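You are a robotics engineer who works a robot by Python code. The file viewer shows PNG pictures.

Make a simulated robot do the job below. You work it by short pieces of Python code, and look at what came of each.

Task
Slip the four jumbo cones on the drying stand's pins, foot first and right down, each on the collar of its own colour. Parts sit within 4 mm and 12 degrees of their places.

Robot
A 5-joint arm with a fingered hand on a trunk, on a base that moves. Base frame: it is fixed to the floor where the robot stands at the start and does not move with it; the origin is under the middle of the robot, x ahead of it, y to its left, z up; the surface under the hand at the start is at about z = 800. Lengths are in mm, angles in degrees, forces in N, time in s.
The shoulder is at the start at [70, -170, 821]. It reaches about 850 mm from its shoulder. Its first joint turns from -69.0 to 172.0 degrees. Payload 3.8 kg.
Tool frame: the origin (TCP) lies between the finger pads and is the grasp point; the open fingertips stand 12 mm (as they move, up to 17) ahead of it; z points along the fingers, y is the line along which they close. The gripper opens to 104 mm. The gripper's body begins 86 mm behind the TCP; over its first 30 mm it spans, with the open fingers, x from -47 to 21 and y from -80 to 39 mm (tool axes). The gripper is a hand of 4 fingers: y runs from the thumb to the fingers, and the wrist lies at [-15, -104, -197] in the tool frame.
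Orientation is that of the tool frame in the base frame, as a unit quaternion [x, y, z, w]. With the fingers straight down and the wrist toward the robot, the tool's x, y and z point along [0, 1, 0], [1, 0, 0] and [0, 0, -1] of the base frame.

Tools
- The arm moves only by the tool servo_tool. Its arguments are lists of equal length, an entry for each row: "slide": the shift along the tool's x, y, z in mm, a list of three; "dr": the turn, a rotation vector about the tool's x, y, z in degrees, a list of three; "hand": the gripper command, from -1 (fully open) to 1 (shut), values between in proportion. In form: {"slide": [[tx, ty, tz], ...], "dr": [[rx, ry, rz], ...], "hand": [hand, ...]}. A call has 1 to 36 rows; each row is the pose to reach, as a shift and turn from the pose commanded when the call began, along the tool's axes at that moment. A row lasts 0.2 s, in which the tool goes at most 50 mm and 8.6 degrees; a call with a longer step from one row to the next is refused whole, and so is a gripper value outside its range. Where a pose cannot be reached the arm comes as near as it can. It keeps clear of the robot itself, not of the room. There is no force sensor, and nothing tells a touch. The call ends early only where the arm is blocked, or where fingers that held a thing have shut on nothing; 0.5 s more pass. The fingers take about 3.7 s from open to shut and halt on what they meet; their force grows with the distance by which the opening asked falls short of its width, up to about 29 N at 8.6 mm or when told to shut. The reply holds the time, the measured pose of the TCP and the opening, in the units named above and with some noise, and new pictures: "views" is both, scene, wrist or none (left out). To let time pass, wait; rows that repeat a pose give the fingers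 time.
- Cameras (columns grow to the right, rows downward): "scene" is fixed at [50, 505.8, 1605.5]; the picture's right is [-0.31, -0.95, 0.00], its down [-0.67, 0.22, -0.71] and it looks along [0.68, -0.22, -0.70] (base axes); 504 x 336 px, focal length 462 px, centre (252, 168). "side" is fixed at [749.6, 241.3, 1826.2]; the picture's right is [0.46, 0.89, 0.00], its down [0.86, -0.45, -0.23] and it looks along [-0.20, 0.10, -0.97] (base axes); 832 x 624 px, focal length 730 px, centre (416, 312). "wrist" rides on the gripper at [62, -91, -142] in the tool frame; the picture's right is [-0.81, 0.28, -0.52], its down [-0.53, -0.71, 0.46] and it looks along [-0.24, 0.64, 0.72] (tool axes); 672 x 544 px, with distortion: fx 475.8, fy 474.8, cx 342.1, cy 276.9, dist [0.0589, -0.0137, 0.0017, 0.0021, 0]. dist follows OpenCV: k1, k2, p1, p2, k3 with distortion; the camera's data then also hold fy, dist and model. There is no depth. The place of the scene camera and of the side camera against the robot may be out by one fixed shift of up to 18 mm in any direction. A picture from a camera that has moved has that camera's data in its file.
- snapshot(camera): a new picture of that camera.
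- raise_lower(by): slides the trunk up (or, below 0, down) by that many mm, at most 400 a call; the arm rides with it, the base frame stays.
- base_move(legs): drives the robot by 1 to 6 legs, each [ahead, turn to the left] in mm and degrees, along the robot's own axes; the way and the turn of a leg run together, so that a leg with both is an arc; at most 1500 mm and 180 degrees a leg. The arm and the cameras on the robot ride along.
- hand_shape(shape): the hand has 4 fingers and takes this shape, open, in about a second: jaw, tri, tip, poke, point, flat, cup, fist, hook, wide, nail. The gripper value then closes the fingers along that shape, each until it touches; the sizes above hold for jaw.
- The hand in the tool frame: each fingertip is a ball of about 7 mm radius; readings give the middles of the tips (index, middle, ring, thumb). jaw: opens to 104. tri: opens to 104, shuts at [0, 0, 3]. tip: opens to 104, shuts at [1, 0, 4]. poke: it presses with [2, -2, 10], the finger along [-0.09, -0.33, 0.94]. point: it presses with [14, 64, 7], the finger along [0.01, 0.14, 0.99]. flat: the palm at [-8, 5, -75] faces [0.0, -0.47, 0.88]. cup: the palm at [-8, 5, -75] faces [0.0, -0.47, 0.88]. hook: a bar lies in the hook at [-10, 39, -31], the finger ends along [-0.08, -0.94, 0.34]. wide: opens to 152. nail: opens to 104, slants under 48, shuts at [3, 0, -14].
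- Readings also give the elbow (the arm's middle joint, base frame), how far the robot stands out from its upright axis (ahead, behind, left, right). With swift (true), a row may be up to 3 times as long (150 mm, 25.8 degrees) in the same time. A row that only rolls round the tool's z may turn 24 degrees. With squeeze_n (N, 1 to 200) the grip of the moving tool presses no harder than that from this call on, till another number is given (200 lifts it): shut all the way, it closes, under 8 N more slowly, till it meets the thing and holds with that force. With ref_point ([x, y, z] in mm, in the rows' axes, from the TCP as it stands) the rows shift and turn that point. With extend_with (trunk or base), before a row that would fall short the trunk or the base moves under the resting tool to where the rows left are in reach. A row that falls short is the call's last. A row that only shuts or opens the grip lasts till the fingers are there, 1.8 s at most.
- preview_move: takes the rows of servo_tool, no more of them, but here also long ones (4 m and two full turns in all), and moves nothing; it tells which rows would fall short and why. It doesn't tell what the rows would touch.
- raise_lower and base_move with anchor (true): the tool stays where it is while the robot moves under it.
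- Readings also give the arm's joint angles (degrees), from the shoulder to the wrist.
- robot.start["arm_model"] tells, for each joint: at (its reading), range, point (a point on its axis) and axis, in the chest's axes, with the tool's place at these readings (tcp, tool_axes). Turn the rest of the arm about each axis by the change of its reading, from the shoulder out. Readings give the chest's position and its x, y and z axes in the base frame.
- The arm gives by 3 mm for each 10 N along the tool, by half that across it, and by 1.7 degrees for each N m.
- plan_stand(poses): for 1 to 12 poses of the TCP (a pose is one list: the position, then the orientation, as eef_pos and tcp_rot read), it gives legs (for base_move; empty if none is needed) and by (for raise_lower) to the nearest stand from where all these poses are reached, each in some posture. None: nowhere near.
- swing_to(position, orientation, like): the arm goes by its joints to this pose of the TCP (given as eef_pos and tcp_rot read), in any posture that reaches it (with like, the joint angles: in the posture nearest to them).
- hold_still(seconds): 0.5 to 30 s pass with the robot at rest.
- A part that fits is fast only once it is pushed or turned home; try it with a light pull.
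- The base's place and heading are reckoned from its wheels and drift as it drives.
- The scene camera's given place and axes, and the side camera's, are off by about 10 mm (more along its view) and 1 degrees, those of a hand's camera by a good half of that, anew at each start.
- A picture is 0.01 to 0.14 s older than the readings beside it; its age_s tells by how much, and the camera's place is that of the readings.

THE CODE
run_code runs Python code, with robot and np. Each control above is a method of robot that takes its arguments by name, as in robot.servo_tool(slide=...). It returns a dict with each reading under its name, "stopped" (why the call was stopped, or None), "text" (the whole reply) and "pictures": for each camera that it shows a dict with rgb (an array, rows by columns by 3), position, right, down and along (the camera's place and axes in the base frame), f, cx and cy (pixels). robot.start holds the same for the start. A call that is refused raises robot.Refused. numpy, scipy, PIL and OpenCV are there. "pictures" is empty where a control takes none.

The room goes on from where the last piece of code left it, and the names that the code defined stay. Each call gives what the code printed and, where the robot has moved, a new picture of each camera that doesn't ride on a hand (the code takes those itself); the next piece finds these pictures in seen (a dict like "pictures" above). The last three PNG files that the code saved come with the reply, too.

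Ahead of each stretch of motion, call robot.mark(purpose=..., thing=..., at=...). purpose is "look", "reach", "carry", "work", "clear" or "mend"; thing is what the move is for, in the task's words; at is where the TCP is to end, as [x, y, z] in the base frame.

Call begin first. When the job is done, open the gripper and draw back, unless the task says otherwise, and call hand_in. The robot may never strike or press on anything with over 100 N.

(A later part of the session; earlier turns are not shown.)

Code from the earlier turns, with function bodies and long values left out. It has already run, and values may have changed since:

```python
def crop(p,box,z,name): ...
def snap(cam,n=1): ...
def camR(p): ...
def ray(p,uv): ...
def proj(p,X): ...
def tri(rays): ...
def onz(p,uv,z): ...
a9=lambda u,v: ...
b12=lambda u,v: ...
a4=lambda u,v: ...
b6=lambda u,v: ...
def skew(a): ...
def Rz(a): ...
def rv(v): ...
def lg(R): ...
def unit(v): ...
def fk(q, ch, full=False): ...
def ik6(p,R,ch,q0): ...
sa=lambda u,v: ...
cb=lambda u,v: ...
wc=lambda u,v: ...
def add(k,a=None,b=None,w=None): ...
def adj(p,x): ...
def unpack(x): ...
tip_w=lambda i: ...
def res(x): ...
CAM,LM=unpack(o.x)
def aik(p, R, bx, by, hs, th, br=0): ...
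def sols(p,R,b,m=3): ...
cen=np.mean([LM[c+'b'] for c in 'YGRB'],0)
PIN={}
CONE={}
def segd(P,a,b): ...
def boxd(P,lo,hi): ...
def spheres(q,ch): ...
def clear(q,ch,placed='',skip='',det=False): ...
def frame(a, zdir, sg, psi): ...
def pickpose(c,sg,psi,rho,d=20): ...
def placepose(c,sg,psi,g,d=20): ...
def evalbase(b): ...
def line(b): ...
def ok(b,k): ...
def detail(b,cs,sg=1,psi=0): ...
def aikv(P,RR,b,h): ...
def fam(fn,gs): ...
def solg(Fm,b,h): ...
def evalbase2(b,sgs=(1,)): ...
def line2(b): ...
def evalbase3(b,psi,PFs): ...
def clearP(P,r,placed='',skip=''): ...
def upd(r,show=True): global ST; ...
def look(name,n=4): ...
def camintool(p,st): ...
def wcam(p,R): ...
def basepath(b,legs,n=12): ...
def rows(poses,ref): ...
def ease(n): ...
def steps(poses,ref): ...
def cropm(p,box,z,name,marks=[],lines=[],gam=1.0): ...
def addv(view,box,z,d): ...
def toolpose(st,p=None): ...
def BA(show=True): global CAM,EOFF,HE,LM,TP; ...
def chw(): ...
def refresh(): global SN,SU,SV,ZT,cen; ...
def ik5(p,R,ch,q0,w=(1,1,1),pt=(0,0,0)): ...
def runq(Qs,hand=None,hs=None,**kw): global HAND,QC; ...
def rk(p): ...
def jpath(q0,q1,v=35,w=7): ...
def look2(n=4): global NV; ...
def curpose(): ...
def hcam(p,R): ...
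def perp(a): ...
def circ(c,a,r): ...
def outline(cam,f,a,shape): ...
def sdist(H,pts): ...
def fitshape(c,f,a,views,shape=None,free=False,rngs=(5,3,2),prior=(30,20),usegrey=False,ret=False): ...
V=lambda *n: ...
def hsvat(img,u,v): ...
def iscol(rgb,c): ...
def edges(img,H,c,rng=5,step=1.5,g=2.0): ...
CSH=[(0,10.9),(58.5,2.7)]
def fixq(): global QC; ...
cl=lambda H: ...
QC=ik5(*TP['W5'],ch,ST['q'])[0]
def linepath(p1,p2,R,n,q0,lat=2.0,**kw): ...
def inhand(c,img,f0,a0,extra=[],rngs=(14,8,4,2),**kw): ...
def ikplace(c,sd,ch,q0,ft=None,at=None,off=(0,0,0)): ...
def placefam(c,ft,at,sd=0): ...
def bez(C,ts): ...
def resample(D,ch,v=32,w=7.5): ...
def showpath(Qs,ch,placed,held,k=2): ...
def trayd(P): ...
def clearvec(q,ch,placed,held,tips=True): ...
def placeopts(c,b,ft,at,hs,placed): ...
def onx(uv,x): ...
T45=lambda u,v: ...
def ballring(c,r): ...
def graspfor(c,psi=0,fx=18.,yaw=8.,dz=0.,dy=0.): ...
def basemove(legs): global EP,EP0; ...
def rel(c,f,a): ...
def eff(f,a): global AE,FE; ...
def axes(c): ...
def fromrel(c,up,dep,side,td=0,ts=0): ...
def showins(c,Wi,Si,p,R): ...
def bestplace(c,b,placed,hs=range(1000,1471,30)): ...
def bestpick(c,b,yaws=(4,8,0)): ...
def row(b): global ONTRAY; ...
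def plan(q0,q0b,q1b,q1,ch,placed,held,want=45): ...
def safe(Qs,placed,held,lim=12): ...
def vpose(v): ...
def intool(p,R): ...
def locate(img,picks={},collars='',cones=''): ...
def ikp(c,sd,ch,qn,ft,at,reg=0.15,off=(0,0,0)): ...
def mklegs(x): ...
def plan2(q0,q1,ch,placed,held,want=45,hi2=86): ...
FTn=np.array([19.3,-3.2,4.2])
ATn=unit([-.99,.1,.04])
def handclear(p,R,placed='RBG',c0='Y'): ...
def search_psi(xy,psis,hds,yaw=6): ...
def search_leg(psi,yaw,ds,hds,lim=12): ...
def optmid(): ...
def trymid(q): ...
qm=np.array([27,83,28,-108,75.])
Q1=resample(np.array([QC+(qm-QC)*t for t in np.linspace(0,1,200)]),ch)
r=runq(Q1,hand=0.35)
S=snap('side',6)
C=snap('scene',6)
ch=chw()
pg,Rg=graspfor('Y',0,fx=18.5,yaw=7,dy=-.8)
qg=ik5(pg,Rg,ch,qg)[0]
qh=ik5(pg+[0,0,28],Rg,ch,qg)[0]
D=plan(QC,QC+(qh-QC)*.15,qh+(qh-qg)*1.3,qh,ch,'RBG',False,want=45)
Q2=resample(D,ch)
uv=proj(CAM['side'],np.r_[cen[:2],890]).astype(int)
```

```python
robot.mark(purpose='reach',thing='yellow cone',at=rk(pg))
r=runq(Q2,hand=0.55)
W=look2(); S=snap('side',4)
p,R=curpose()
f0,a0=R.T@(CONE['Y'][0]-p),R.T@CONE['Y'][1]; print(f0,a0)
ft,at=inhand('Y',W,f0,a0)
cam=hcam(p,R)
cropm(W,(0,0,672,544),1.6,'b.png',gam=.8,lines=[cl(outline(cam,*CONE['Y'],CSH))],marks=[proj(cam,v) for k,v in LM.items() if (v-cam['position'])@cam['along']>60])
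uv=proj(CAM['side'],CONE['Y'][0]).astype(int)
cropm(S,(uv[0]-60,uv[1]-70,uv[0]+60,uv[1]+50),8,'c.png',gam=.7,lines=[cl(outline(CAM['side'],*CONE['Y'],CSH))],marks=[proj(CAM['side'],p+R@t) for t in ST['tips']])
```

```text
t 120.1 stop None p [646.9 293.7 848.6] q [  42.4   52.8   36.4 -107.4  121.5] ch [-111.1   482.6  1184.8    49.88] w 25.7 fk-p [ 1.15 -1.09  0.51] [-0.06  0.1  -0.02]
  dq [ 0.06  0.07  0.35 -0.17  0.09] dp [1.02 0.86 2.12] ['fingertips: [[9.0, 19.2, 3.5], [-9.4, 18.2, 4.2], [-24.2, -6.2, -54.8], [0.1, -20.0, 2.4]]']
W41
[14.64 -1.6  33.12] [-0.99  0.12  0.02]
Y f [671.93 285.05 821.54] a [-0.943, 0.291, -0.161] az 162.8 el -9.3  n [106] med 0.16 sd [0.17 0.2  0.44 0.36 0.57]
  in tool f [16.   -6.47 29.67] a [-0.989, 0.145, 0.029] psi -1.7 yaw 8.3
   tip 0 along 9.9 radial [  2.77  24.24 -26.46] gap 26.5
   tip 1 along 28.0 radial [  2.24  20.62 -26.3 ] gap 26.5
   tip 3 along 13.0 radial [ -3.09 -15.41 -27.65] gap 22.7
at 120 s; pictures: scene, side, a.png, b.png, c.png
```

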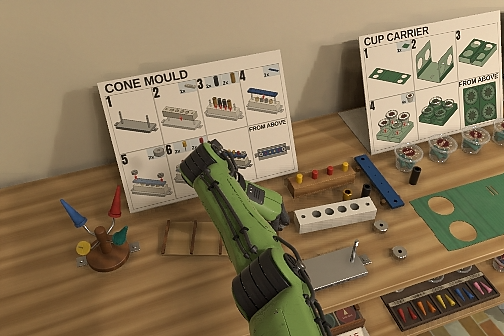

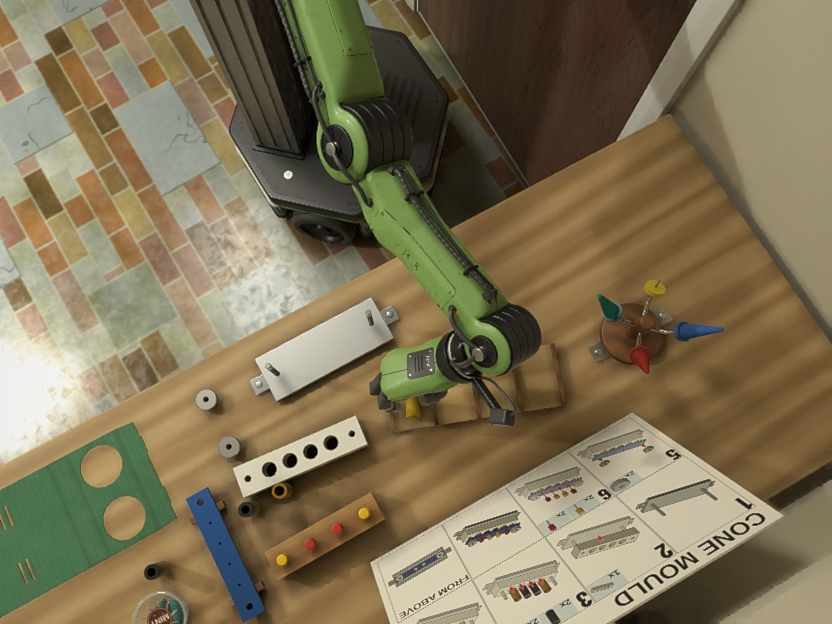

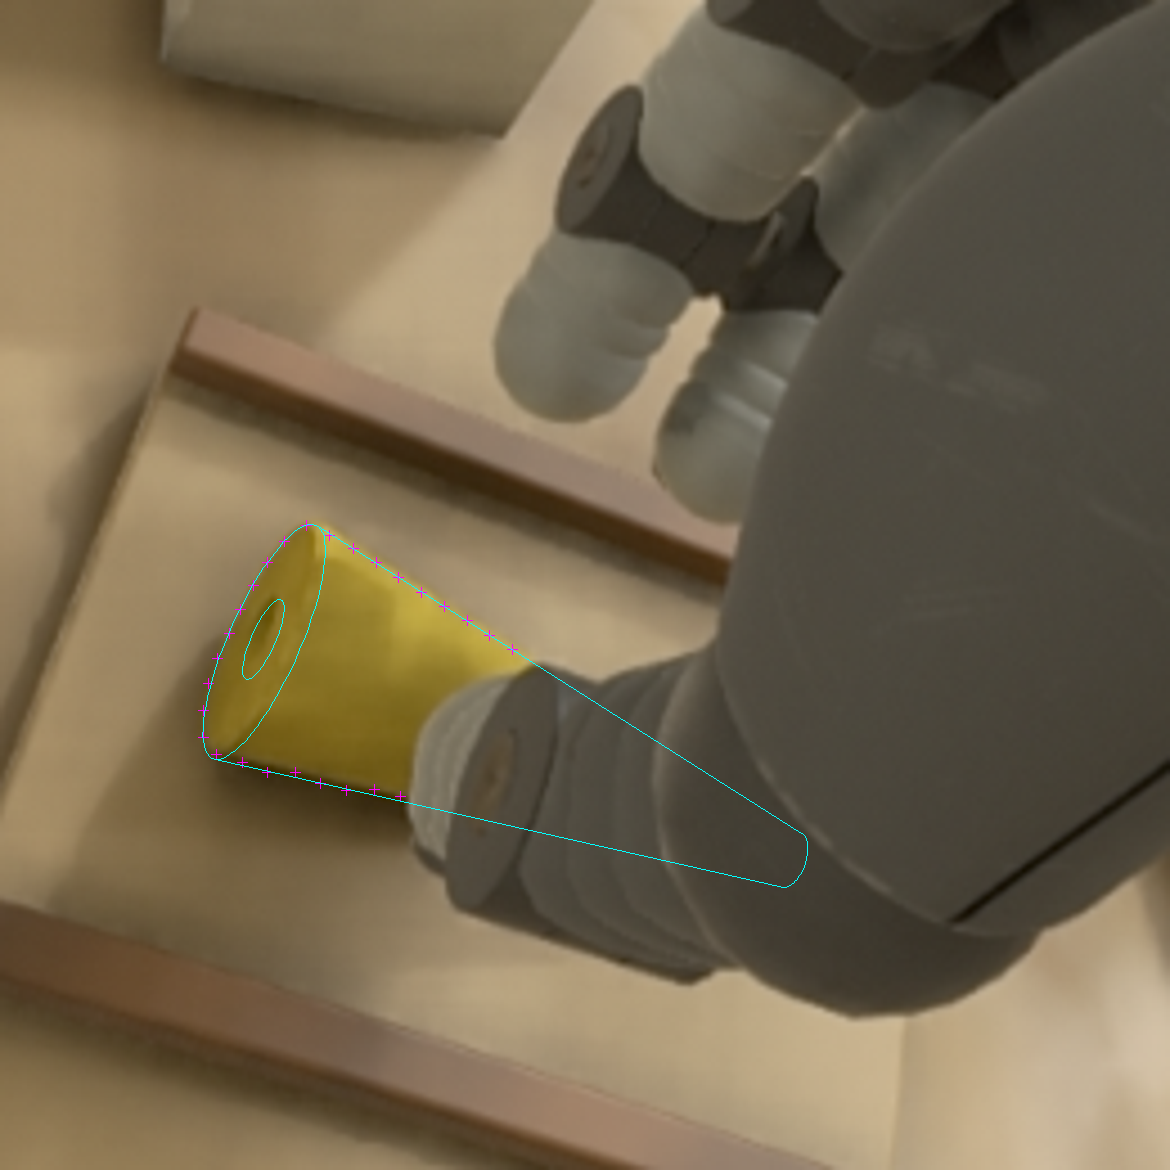

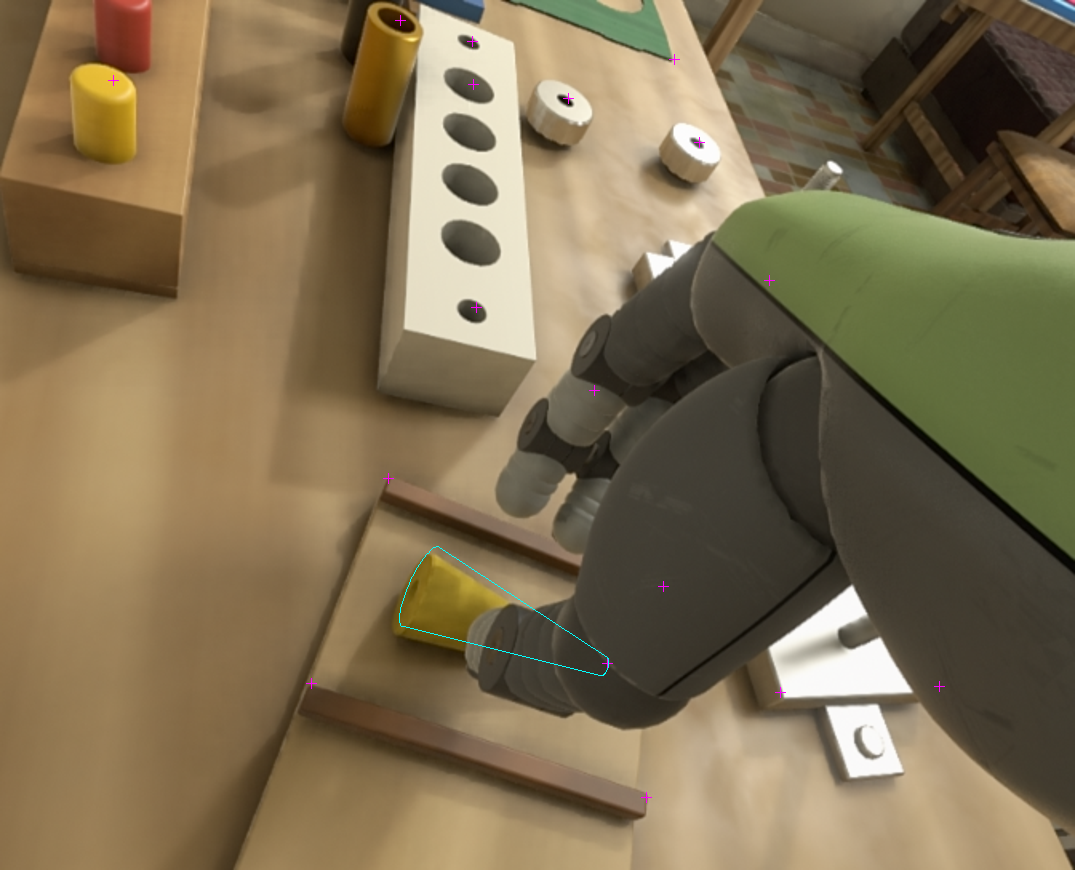

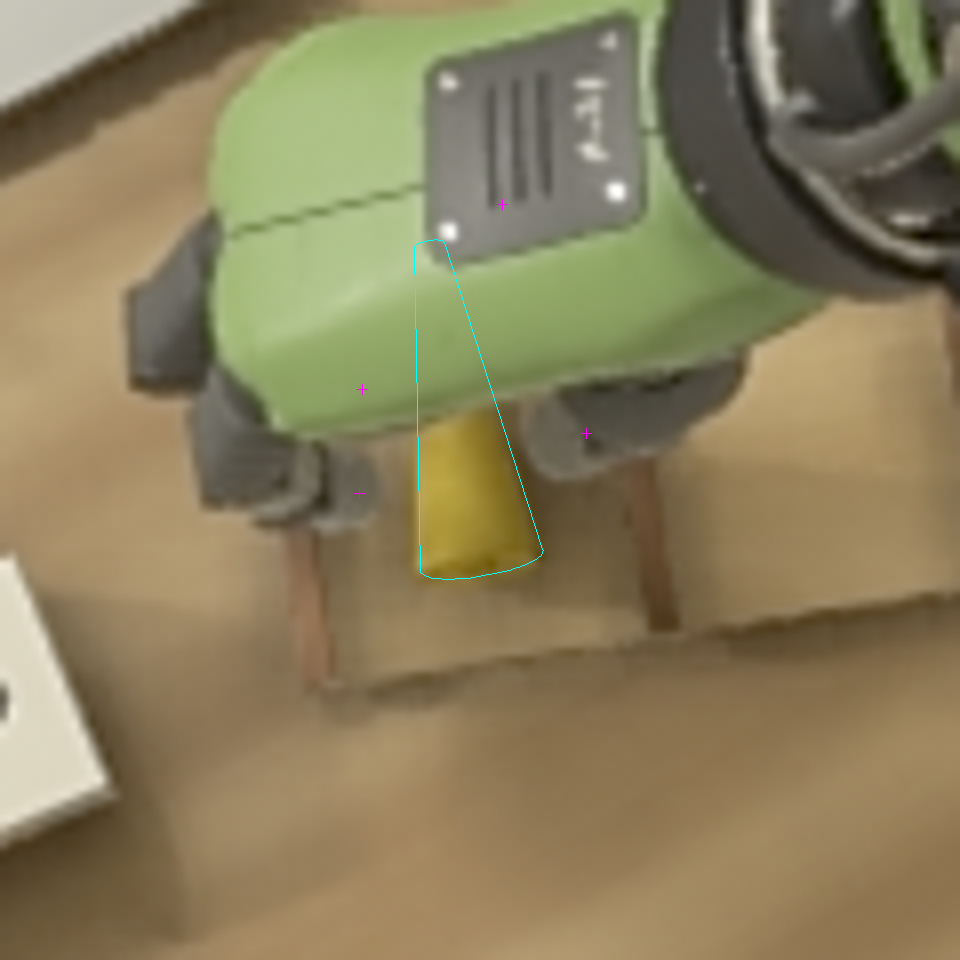

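```python
for k,v in LM.items():
    if (v-cam['position'])@cam['along']>60:
        uv=proj(cam,v)
        if 0<uv[0]<672 and 0<uv[1]<544: print(k,v,uv)
fw=p+R@ft; d=unit(fw-cam['position']); print(d)
for z in (817,818,819): print(z,fw+d*(z-fw[2])/d[2])
cropm(W,(170,280,420,530),4.5,'a.png',gam=.8,marks=[proj(cam,v) for k,v in LM.items() if (v-cam['position'])@cam['along']>60])
cropm(W,(220,0,470,220),4.5,'b.png',gam=1.3,marks=[proj(cam,v) for k,v in LM.items() if (v-cam['position'])@cam['along']>60])
cropm(W,(235,335,325,415),12,'c.png',gam=.8)
print(p, fk(ST['q'],chw())[0], fk(QC,chw())[0])
```

```text
ytip [613.59 298.98 810.73] [379.39 414.92]
tr1 [589.65 275.46 812.28] [414.65 366.44]
tr2 [674.59 245.4  810.7 ] [242.95 298.96]
tr4 [753.51 477.07 810.91] [371.57 244.12]
p1 [753.61 161.79 854.08] [70.82 50.19]
t3 [675.3   75.23 848.73] [250.56  12.54]
w1 [639.36  41.59 832.92] [295.41  25.76]
w2 [641.74  72.65 833.01] [295.96  52.61]
w3 [651.34 193.29 832.69] [297.55 192.12]
n1 [585.69  33.45 818.44] [355.6   61.74]
n2 [510.5   31.99 817.83] [437.05  88.87]
gc2 [488.4  -75.82 802.82] [421.51  36.93]
m1 [486.21 305.92 811.12] [586.99 428.88]
m2 [489.73 116.68 811.1 ] [480.84 175.31]
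m3 [555.11 307.58 811.2 ] [487.82 432.73]
d2n [609.84 333.44 812.44] [404.29 498.17]
d2f [694.04 303.07 810.77] [194.49 427.11]
[-0.27 -0.37 -0.89]
817 [670.56 283.18 817.  ]
818 [670.87 283.59 818.  ]
819 [671.17 284.   819.  ]
[651.38 288.18 848.86] [651.97 287.41 849.11] [650.93 286.77 846.99]
at 120 s; pictures: a.png, b.png, c.png
```

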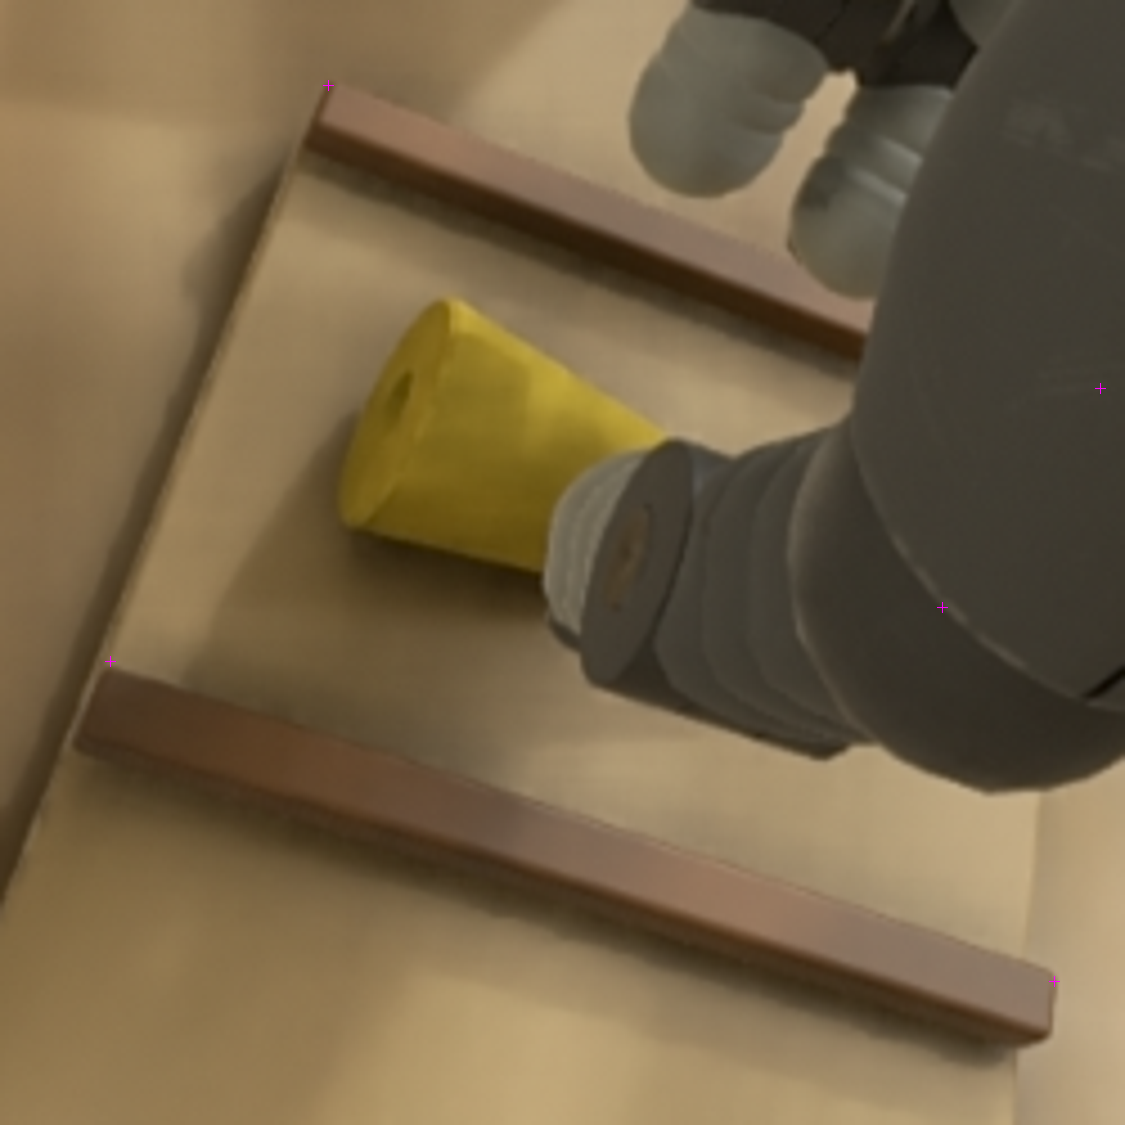

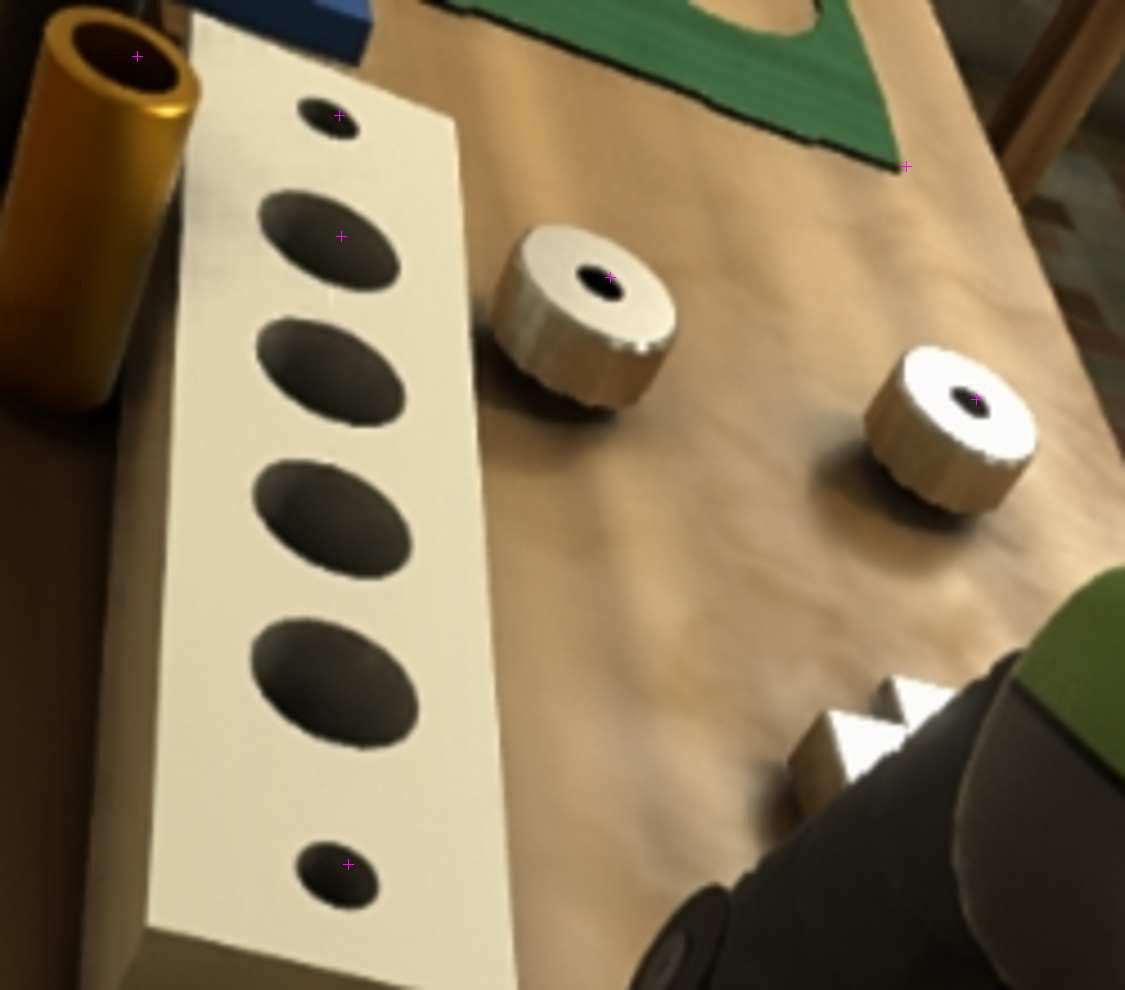

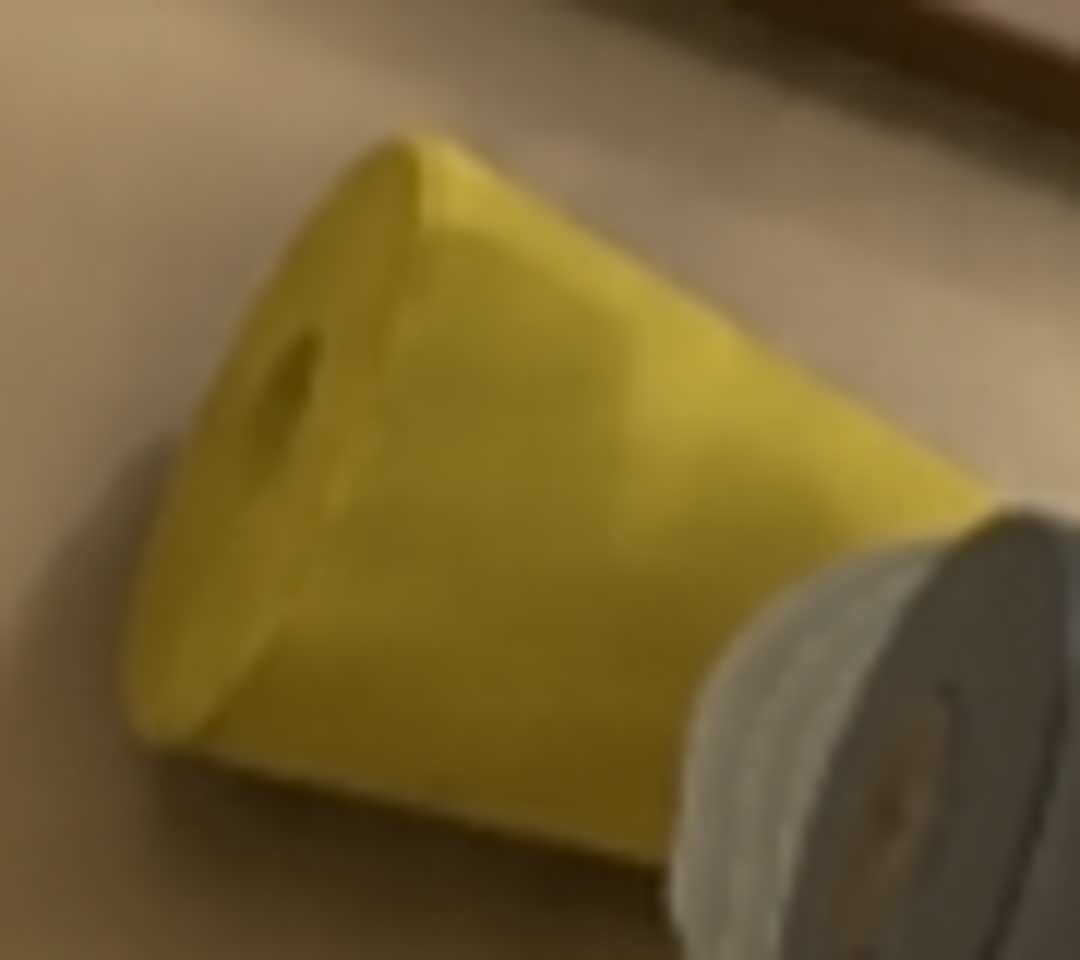

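```python
print(proj(cam,np.array([670.9,283.6,818.])))
az=np.radians(162.3)
CONE['Y']=(np.array([670.8,283.3,818.]),unit([np.cos(az),np.sin(az),-0.145]))
fixq(); ch=chw()
pg,Rg=graspfor('Y',0,fx=18.5,yaw=7.5,dy=-.8)
pc=fk(QC,ch)[0]
Q3=linepath(pc,pg,Rg,5,QC,2.0)
print(pg,[fk(q,ch)[0] for q in Q3],ik5(pg,Rg,ch,Q3[-1]))
robot.mark(purpose='reach',thing='yellow cone',at=rk(pg))
r=runq(Q3,hand=0.55)
W=look2(); S=snap('side',4)
p,R=curpose(); print(p)
ft,at=inhand('Y',W,R.T@(CONE['Y'][0]-p),R.T@CONE['Y'][1])
uv=proj(CAM['side'],CONE['Y'][0]).astype(int)
cropm(S,(uv[0]-40,uv[1]-45,uv[0]+40,uv[1]+35),12,'c.png',gam=.7,marks=[proj(CAM['side'],p+R@t) for t in ST['tips']])
```

```text
[258.45 372.08]
[652.68 288.63 818.99] [array([651.77, 288.31, 844.46]), array([652.35, 288.52, 837.7 ]), array([652.68, 288.63, 830.15]), array([652.68, 288.63, 823.39]), array([652.68, 288.63, 818.99])] (array([  42.35,   51.22,   31.68, -101.75,  122.79]), array([-0., -0.,  0.]), array([ 0.01,  0.01, -0.  ]))
t 121.6 stop None p [648.2 293.8 818.9] q [  42.3   51.3   31.6 -101.7  122.7] ch [-111.6   482.6  1184.9    49.88] w 25.2 fk-p [-0.15 -1.23  0.19] [-0.17  0.06 -0.07]
  dq [-0.05  0.08 -0.08  0.05 -0.09] dp [-0.38 -1.19  0.03] ['fingertips: [[9.0, 19.2, 3.5], [-9.1, 18.3, 3.3], [-24.2, -6.2, -54.8], [0.1, -20.0, 2.4]]']
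W42
[652.03 288.2  819.  ]
Y f [671.86 284.21 820.34] a [-0.944, 0.295, -0.149] az 162.6 el -8.6  n [127] med 0.30 sd [0.16 0.17 0.34 0.43 0.59]
  in tool f [19.64 -4.81  1.39] a [-0.991, 0.134, 0.012] psi -0.7 yaw 7.7
   tip 0 along 13.8 radial [ 3.02 22.17  1.95] gap 13.5
   tip 1 along 31.6 radial [ 2.57 18.88  1.54] gap 12.6
   tip 3 along 17.3 radial [ -2.35 -17.51   0.81] gap 9.2
at 122 s; pictures: scene, side, a.png, c.png
```

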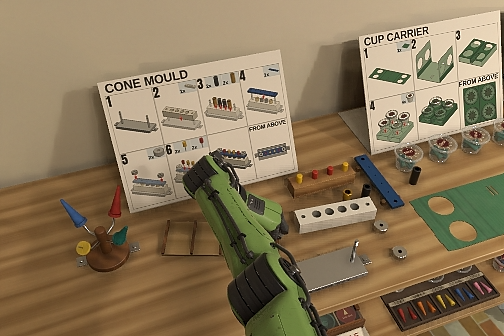

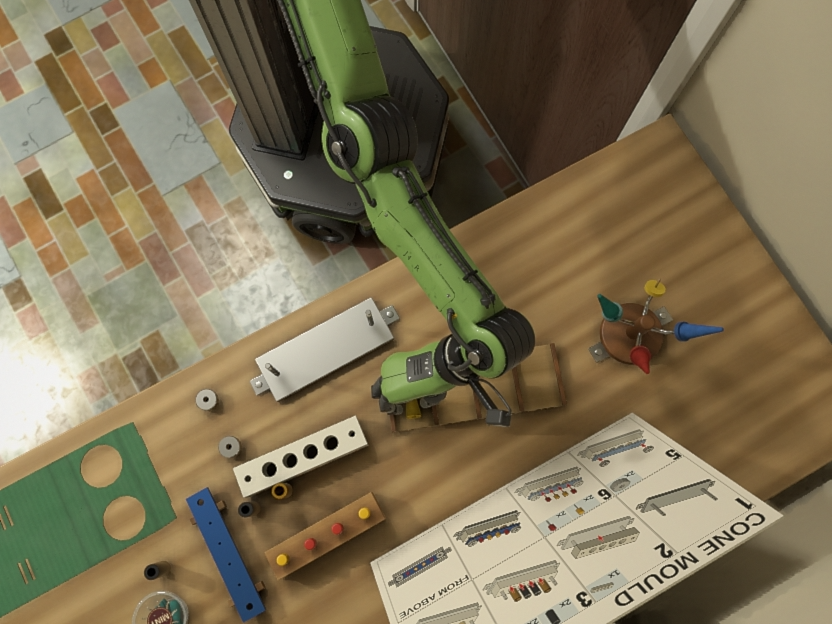

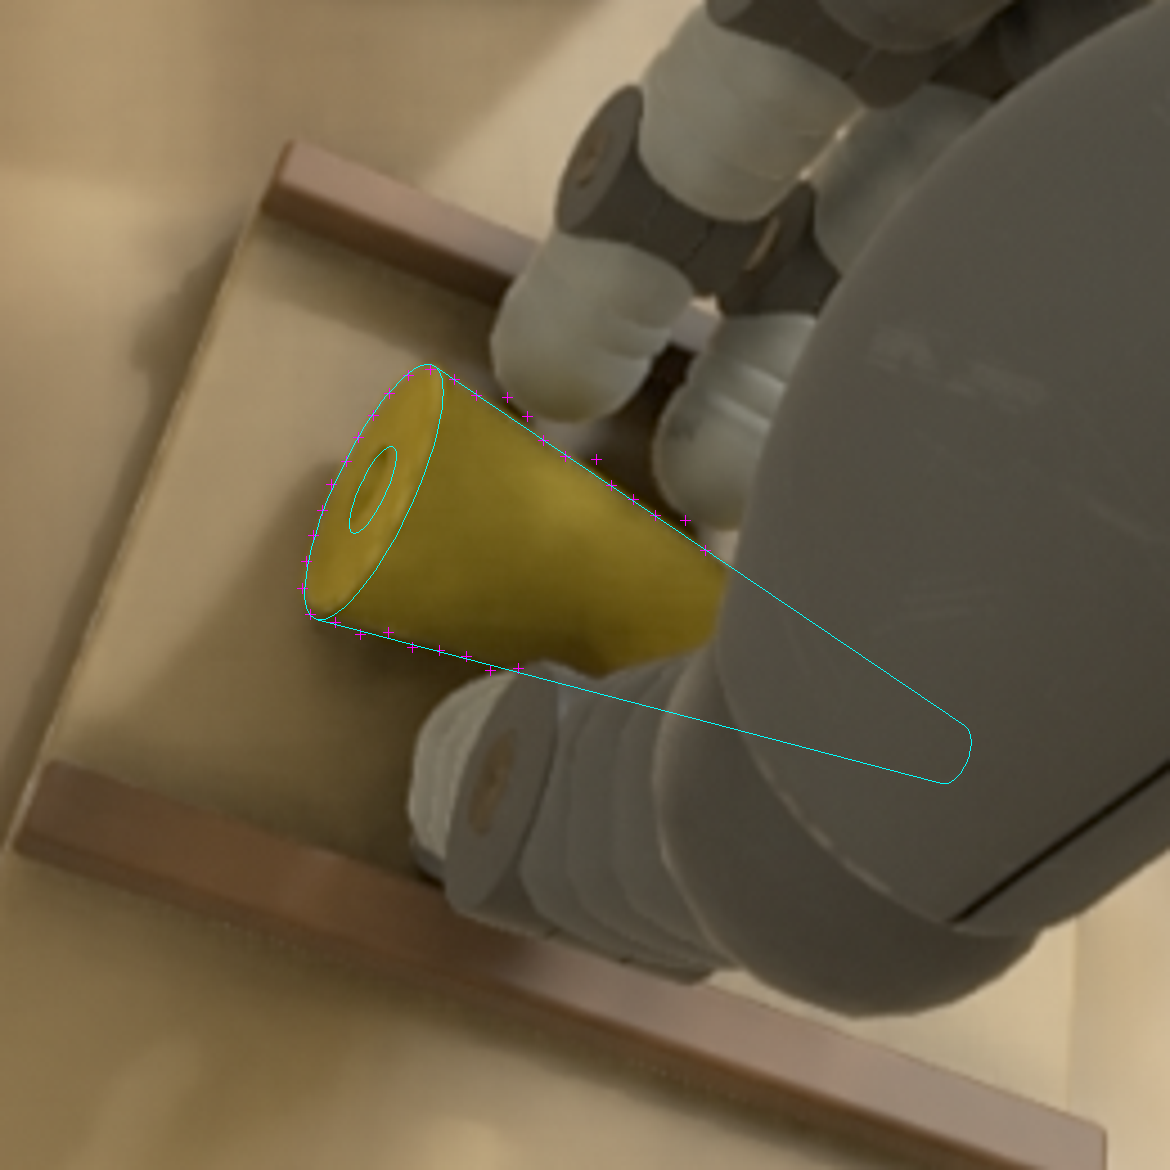

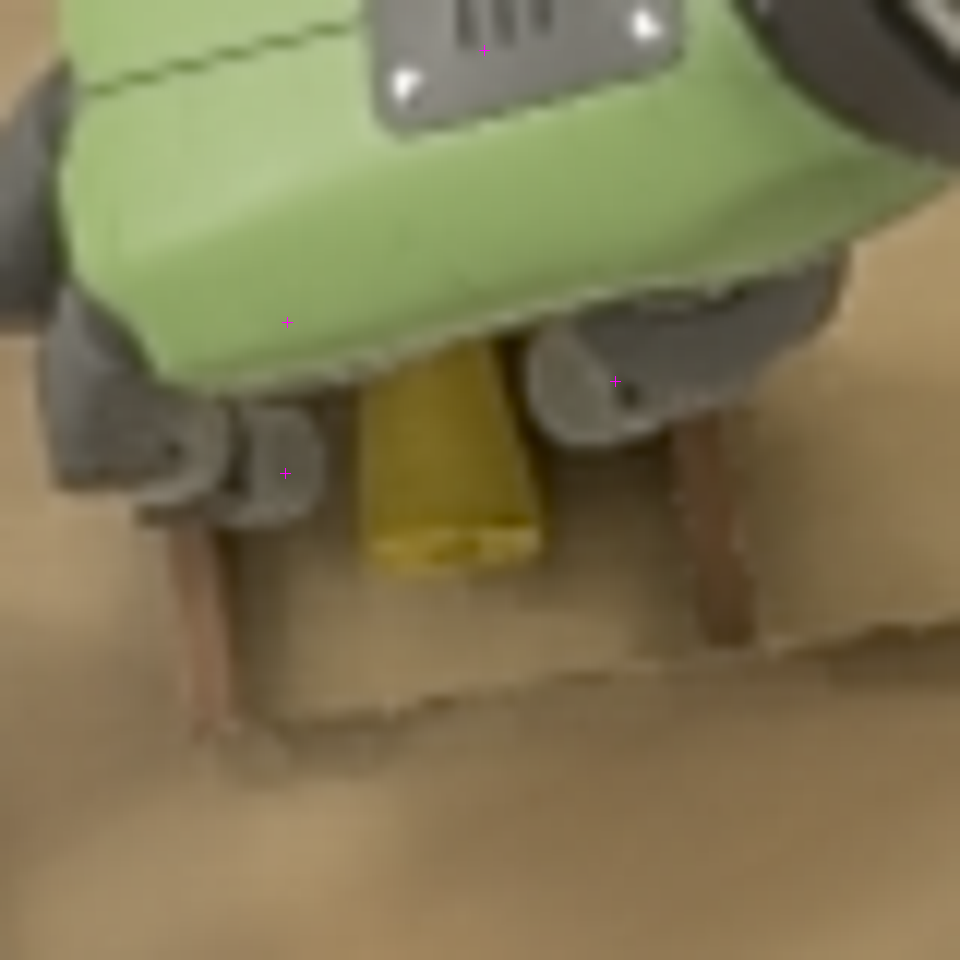

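```python
runq([QC,QC],hand=[0.55,1],squeeze_n=2)
ch=chw(); pc=fk(QC,ch)[0]
robot.mark(purpose='carry',thing='yellow cone',at=rk(PIN['Y'][0]+19*PIN['Y'][1]))
Q4=linepath(pc,pc+[0,0,14],Rg,3,QC,2.0)
r=runq(Q4,hand=1)
W=look2(); S=snap('side',4)
p,R=curpose(); print(p)
ft,at=inhand('Y',W,FTn,ATn)
cropm(W,(235,280,385,420),7,'b.png',gam=.8)
cropm(S,(uv[0]-40,uv[1]-45,uv[0]+40,uv[1]+35),12,'c.png',gam=.7,marks=[proj(CAM['side'],p+R@t) for t in ST['tips']],lines=[cl(outline(CAM['side'],p+R@ft,R@at,CSH))])
```

```text
t 123.1 stop None p [648.5 293.2 818.9] q [  42.3   51.3   31.8 -101.8  122.7] ch [-111.7   482.6  1184.8    49.88] w 12.3 fk-p [-0.1   0.06  0.86] [-0.16 -0.02 -0.  ]
  dq [-0.05  0.08  0.12 -0.05 -0.09] dp [ 0.13 -0.59  0.76] ['fingertips: [[8.3, 12.2, 5.0], [-9.7, 11.7, 4.0], [-25.3, -8.0, -58.1], [-0.5, -15.9, 2.6]]']
t 124.2 stop None p [648.3 291.5 831.2] q [  42.5   52.    33.5 -104.   121.9] ch [-111.    482.6  1184.8    49.89] w 12.3 fk-p [1.01 0.98 1.15] [-0.    0.04  0.01]
  dq [ 0.1   0.08 -0.41  0.41 -0.19] dp [ 0.5  -1.43 -0.64] ['fingertips: [[8.3, 12.2, 5.0], [-9.7, 11.7, 4.0], [-25.3, -8.0, -58.1], [-0.5, -15.9, 2.6]]']
W43
[652.71 287.   831.78]
Y f [671.85 281.14 831.42] a [-0.921, 0.341, -0.188] az 159.7 el -10.8  n [121] med 0.11 sd [0.11 0.12 0.25 0.31 0.42]
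  in tool f [19.58 -2.86  3.03] a [-0.995, 0.084, 0.054] psi -3.1 yaw 4.8
   tip 0 along 12.6 radial [ 1.25 14.    1.29] gap 5.0
   tip 1 along 30.4 radial [ 0.98 12.01 -0.67] gap 5.4
   tip 3 along 18.9 radial [ -1.31 -14.62  -1.44] gap 6.5
at 124 s; pictures: scene, side, a.png, b.png, c.png
```

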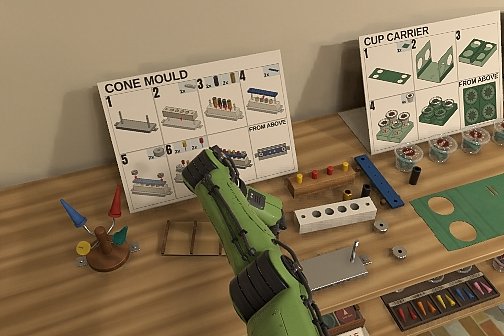

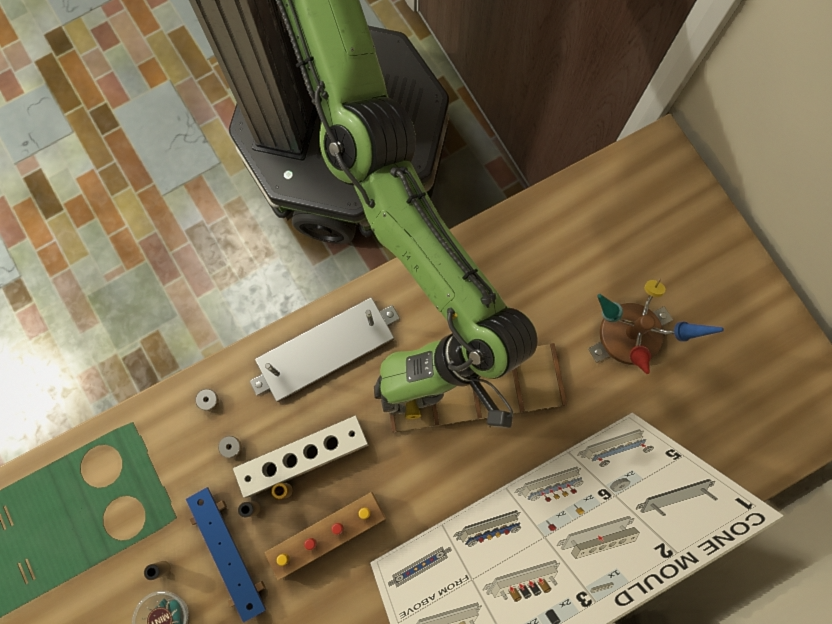

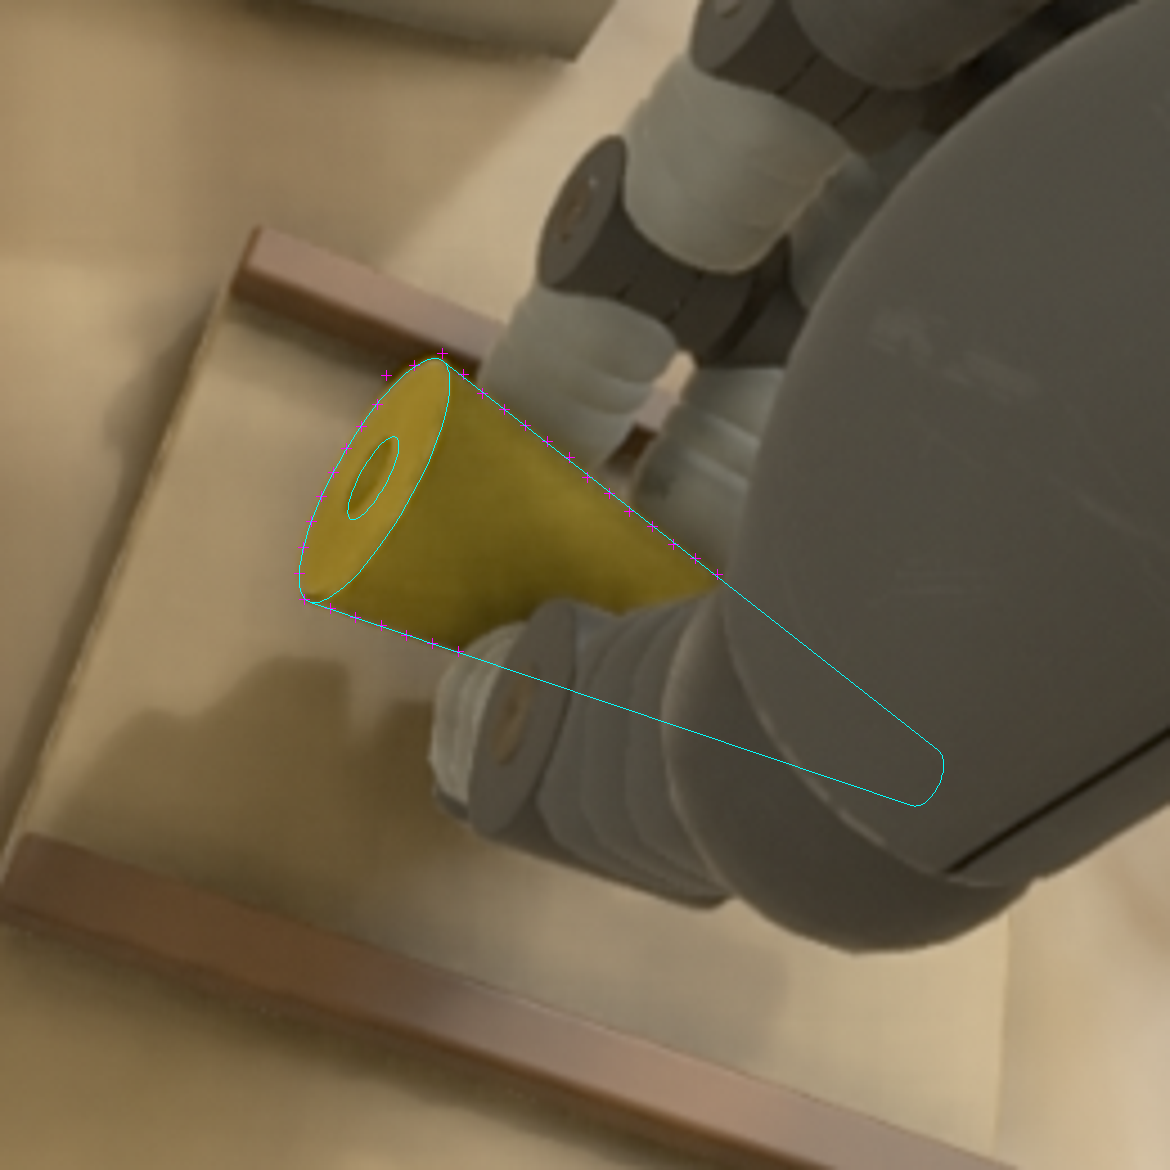

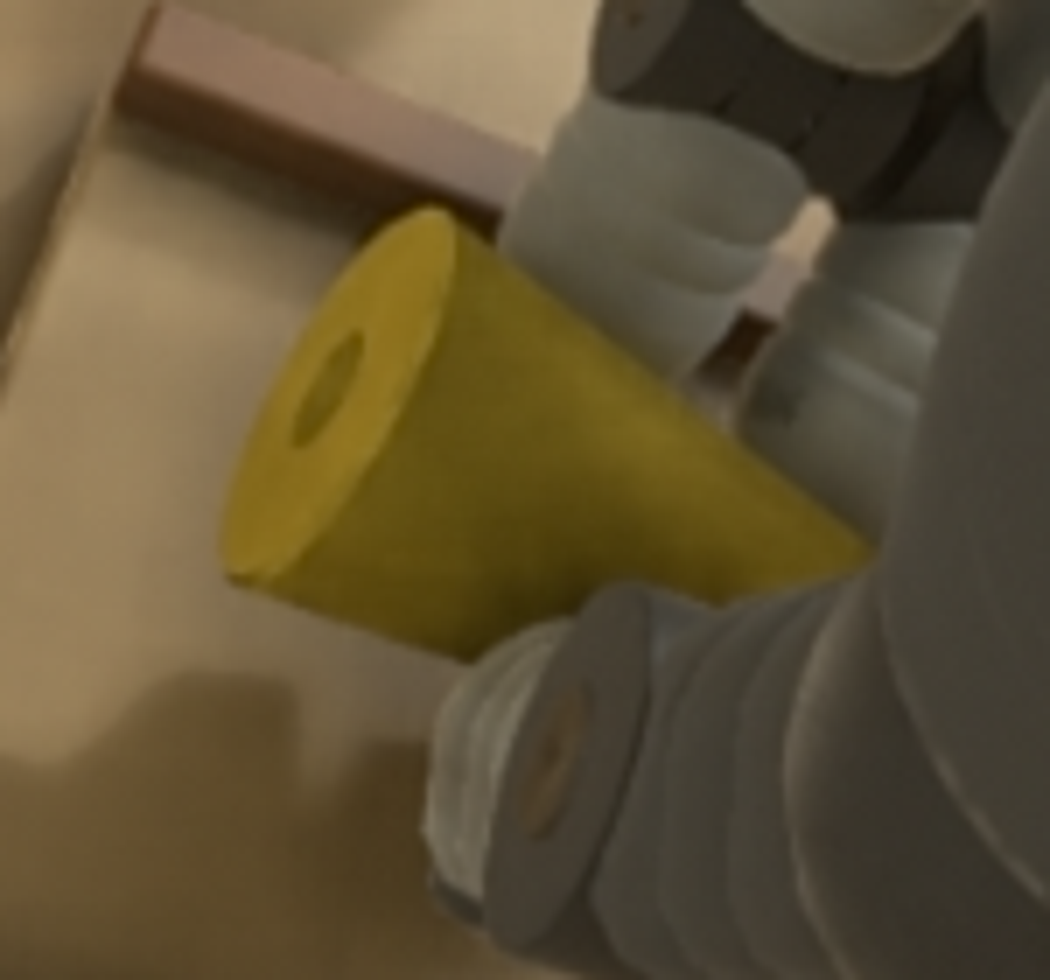

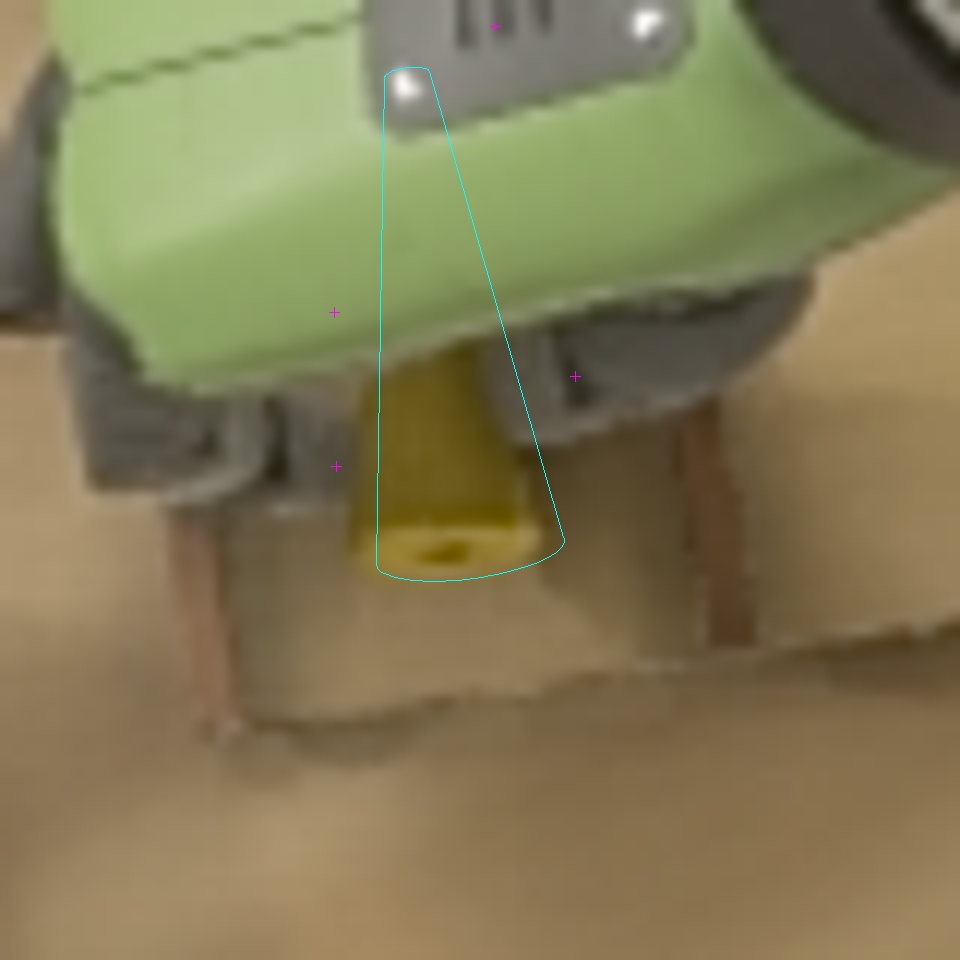

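```python
ONTRAY=''
FT=np.array([19.4,-2.6,3.5]); AT_=unit([-.995,.084,.05])
ch=chw(); print(ch)
for hd in (53,54,55,56,57,58,59):
    placeopts('Y',(ch[0],ch[1],hd),FT,AT_,[ch[2]],'RBG')
```

```text
[-106.24  482.07 1184.82   49.54]
Y [-106.  482.   53.] 1184.8200000000002 g -122 [  2.  44.  77.  12. -74.] cam [573. 515. 839.] {'table': 14, 'post': 46, 'G': 28}
Y [-106.  482.   54.] 1184.8200000000002 g -120 [  1.  47.  77.  13. -71.] cam [577. 511. 842.] {'table': 17, 'post': 45, 'G': 26}
Y [-106.  482.   55.] 1184.8200000000002 g -118 [ -1.  49.  77.  15. -68.] cam [581. 507. 846.] {'table': 21, 'post': 44, 'G': 24}
Y [-106.  482.   56.] 1184.8200000000002 g -116 [ -3.  52.  77.  17. -65.] cam [586. 503. 849.] {'table': 25, 'post': 43, 'G': 21}
Y [-106.  482.   57.] 1184.8200000000002 g -113 [ -5.  55.  76.  19. -62.] cam [592. 499. 853.] {'table': 29, 'post': 42, 'G': 18}
Y [-106.  482.   58.] 1184.8200000000002 g -110 [ -8.  58.  75.  22. -59.] cam [598. 495. 858.] {'table': 34, 'post': 41, 'G': 15}
Y [-106.  482.   59.] 1184.8200000000002 g -107 [-10.  61.  74.  25. -56.] cam [605. 491. 862.] {'table': 38, 'post': 40, 'G': 12}
at 124 s; pictures: none, as the robot has not moved
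```

```python
chF=ch.copy(); chF[3]=55.5
qN=solg(placefam('Y',FT,AT_),(chF[0],chF[1],chF[3]),chF[2])[0][1]; print(qN)
for s_ in (0,18,38,60,90):
    q,e=ikp('Y',s_,chF,qN,FT,AT_,reg=.05); print(s_,q,round(e,1),{k:round(v) for k,v in clearvec(q,chF,'RBG',False,False).items() if v<60})
qH=ikp('Y',38,chF,qN,FT,AT_,reg=.05)[0]; qHb=ikp('Y',90,chF,qN,FT,AT_,reg=.05)[0]
pc=fk(QC,ch)[0]; qL=ik5(pc+[0,8,40],Rg,ch,QC)[0]; print(qL,fk(qL,ch)[0],fk(qL,chF)[0])
for hd in (49.5,52,55,57): print({k:round(v) for k,v in clearvec(qL,np.r_[ch[:3],hd],'RBG',True).items() if v<90})
D=plan(qL,qL+(qHb-qL)*.1,qHb,qH,chF,'RBG',True,want=45)
Q5=resample(D,chF); showpath(Q5,chF,'RBG',True,2)
```

```text
[ -2.32  50.83  77.13  15.63 -66.57]
0 [ -2.32  50.82  77.11  15.65 -66.57] 0.0 {'table': 23, 'post': 44, 'Y': 17, 'G': 23}
18 [ -3.6   53.08  81.08  12.97 -64.27] 0.0 {'table': 40, 'post': 57, 'Y': 26, 'G': 31}
38 [ -4.78  55.66  85.13  10.18 -61.66] 0.1 {'table': 59, 'Y': 41, 'G': 42}
60 [ -5.81  58.57  89.21   7.29 -58.75] 0.1 {'Y': 58, 'G': 54}
90 [ -6.76  62.57  94.25   3.55 -54.75] 0.1 {}
[  42.84   53.42   40.82 -111.81  120.54] [652.48 296.8  873.01] [667.62 376.59 873.01]
{'table': 53, 'tray': 40, 'stuff': 57}
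{'table': 53, 'tray': 40, 'stuff': 85}
{'table': 53, 'tray': 40}
{'table': 53, 'tray': 40, 'G': 82}
36 rows
0 [  42.   54.   41. -111.  119.] [671. 377. 873.] {'table': 53, 'tray': 40}
2 [  40.   54.   46. -107.  109.] [686. 387. 877.] {'tray': 44}
4 [  38.   54.   51. -104.   97.] [698. 402. 887.] {'tray': 54}
6 [  35.   54.   57. -101.   85.] [706. 419. 898.] {}
8 [ 33.  55.  64. -98.  74.] [711. 437. 912.] {}
10 [ 31.  55.  70. -95.  63.] [713. 455. 925.] {}
12 [ 28.  55.  76. -92.  52.] [714. 473. 939.] {'G': 52}
14 [ 26.  56.  81. -88.  41.] [714. 492. 953.] {'G': 48}
16 [ 23.  56.  86. -83.  31.] [714. 511. 965.] {'G': 47, 'R': 47}
18 [ 20.  57.  90. -77.  21.] [714. 531. 975.] {'G': 45, 'R': 44}
20 [ 17.  57.  93. -69.  12.] [715. 552. 982.] {'G': 44, 'R': 44}
22 [ 14.  58.  94. -60.   2.] [715. 574. 986.] {'G': 46, 'R': 48}
24 [ 11.  58.  95. -50.  -7.] [714. 596. 986.] {'G': 46}
26 [  7.  59.  95. -40. -17.] [710. 618. 983.] {'G': 45}
28 [  4.  59.  94. -28. -27.] [701. 639. 977.] {'Y': 53, 'G': 44, 'B': 54}
30 [  1.  59.  92. -16. -38.] [687. 656. 969.] {'Y': 41, 'G': 45, 'B': 54}
32 [ -3.  58.  90.  -3. -50.] [666. 669. 957.] {'Y': 27, 'G': 44}
34 [ -5.  57.  87.   8. -59.] [649. 672. 942.] {'Y': 16, 'G': 44}
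35 [ -5.  56.  85.  10. -62.] [649. 670. 934.] {'Y': 9, 'G': 42}
at 124 s; pictures: none, as the robot has not moved
```

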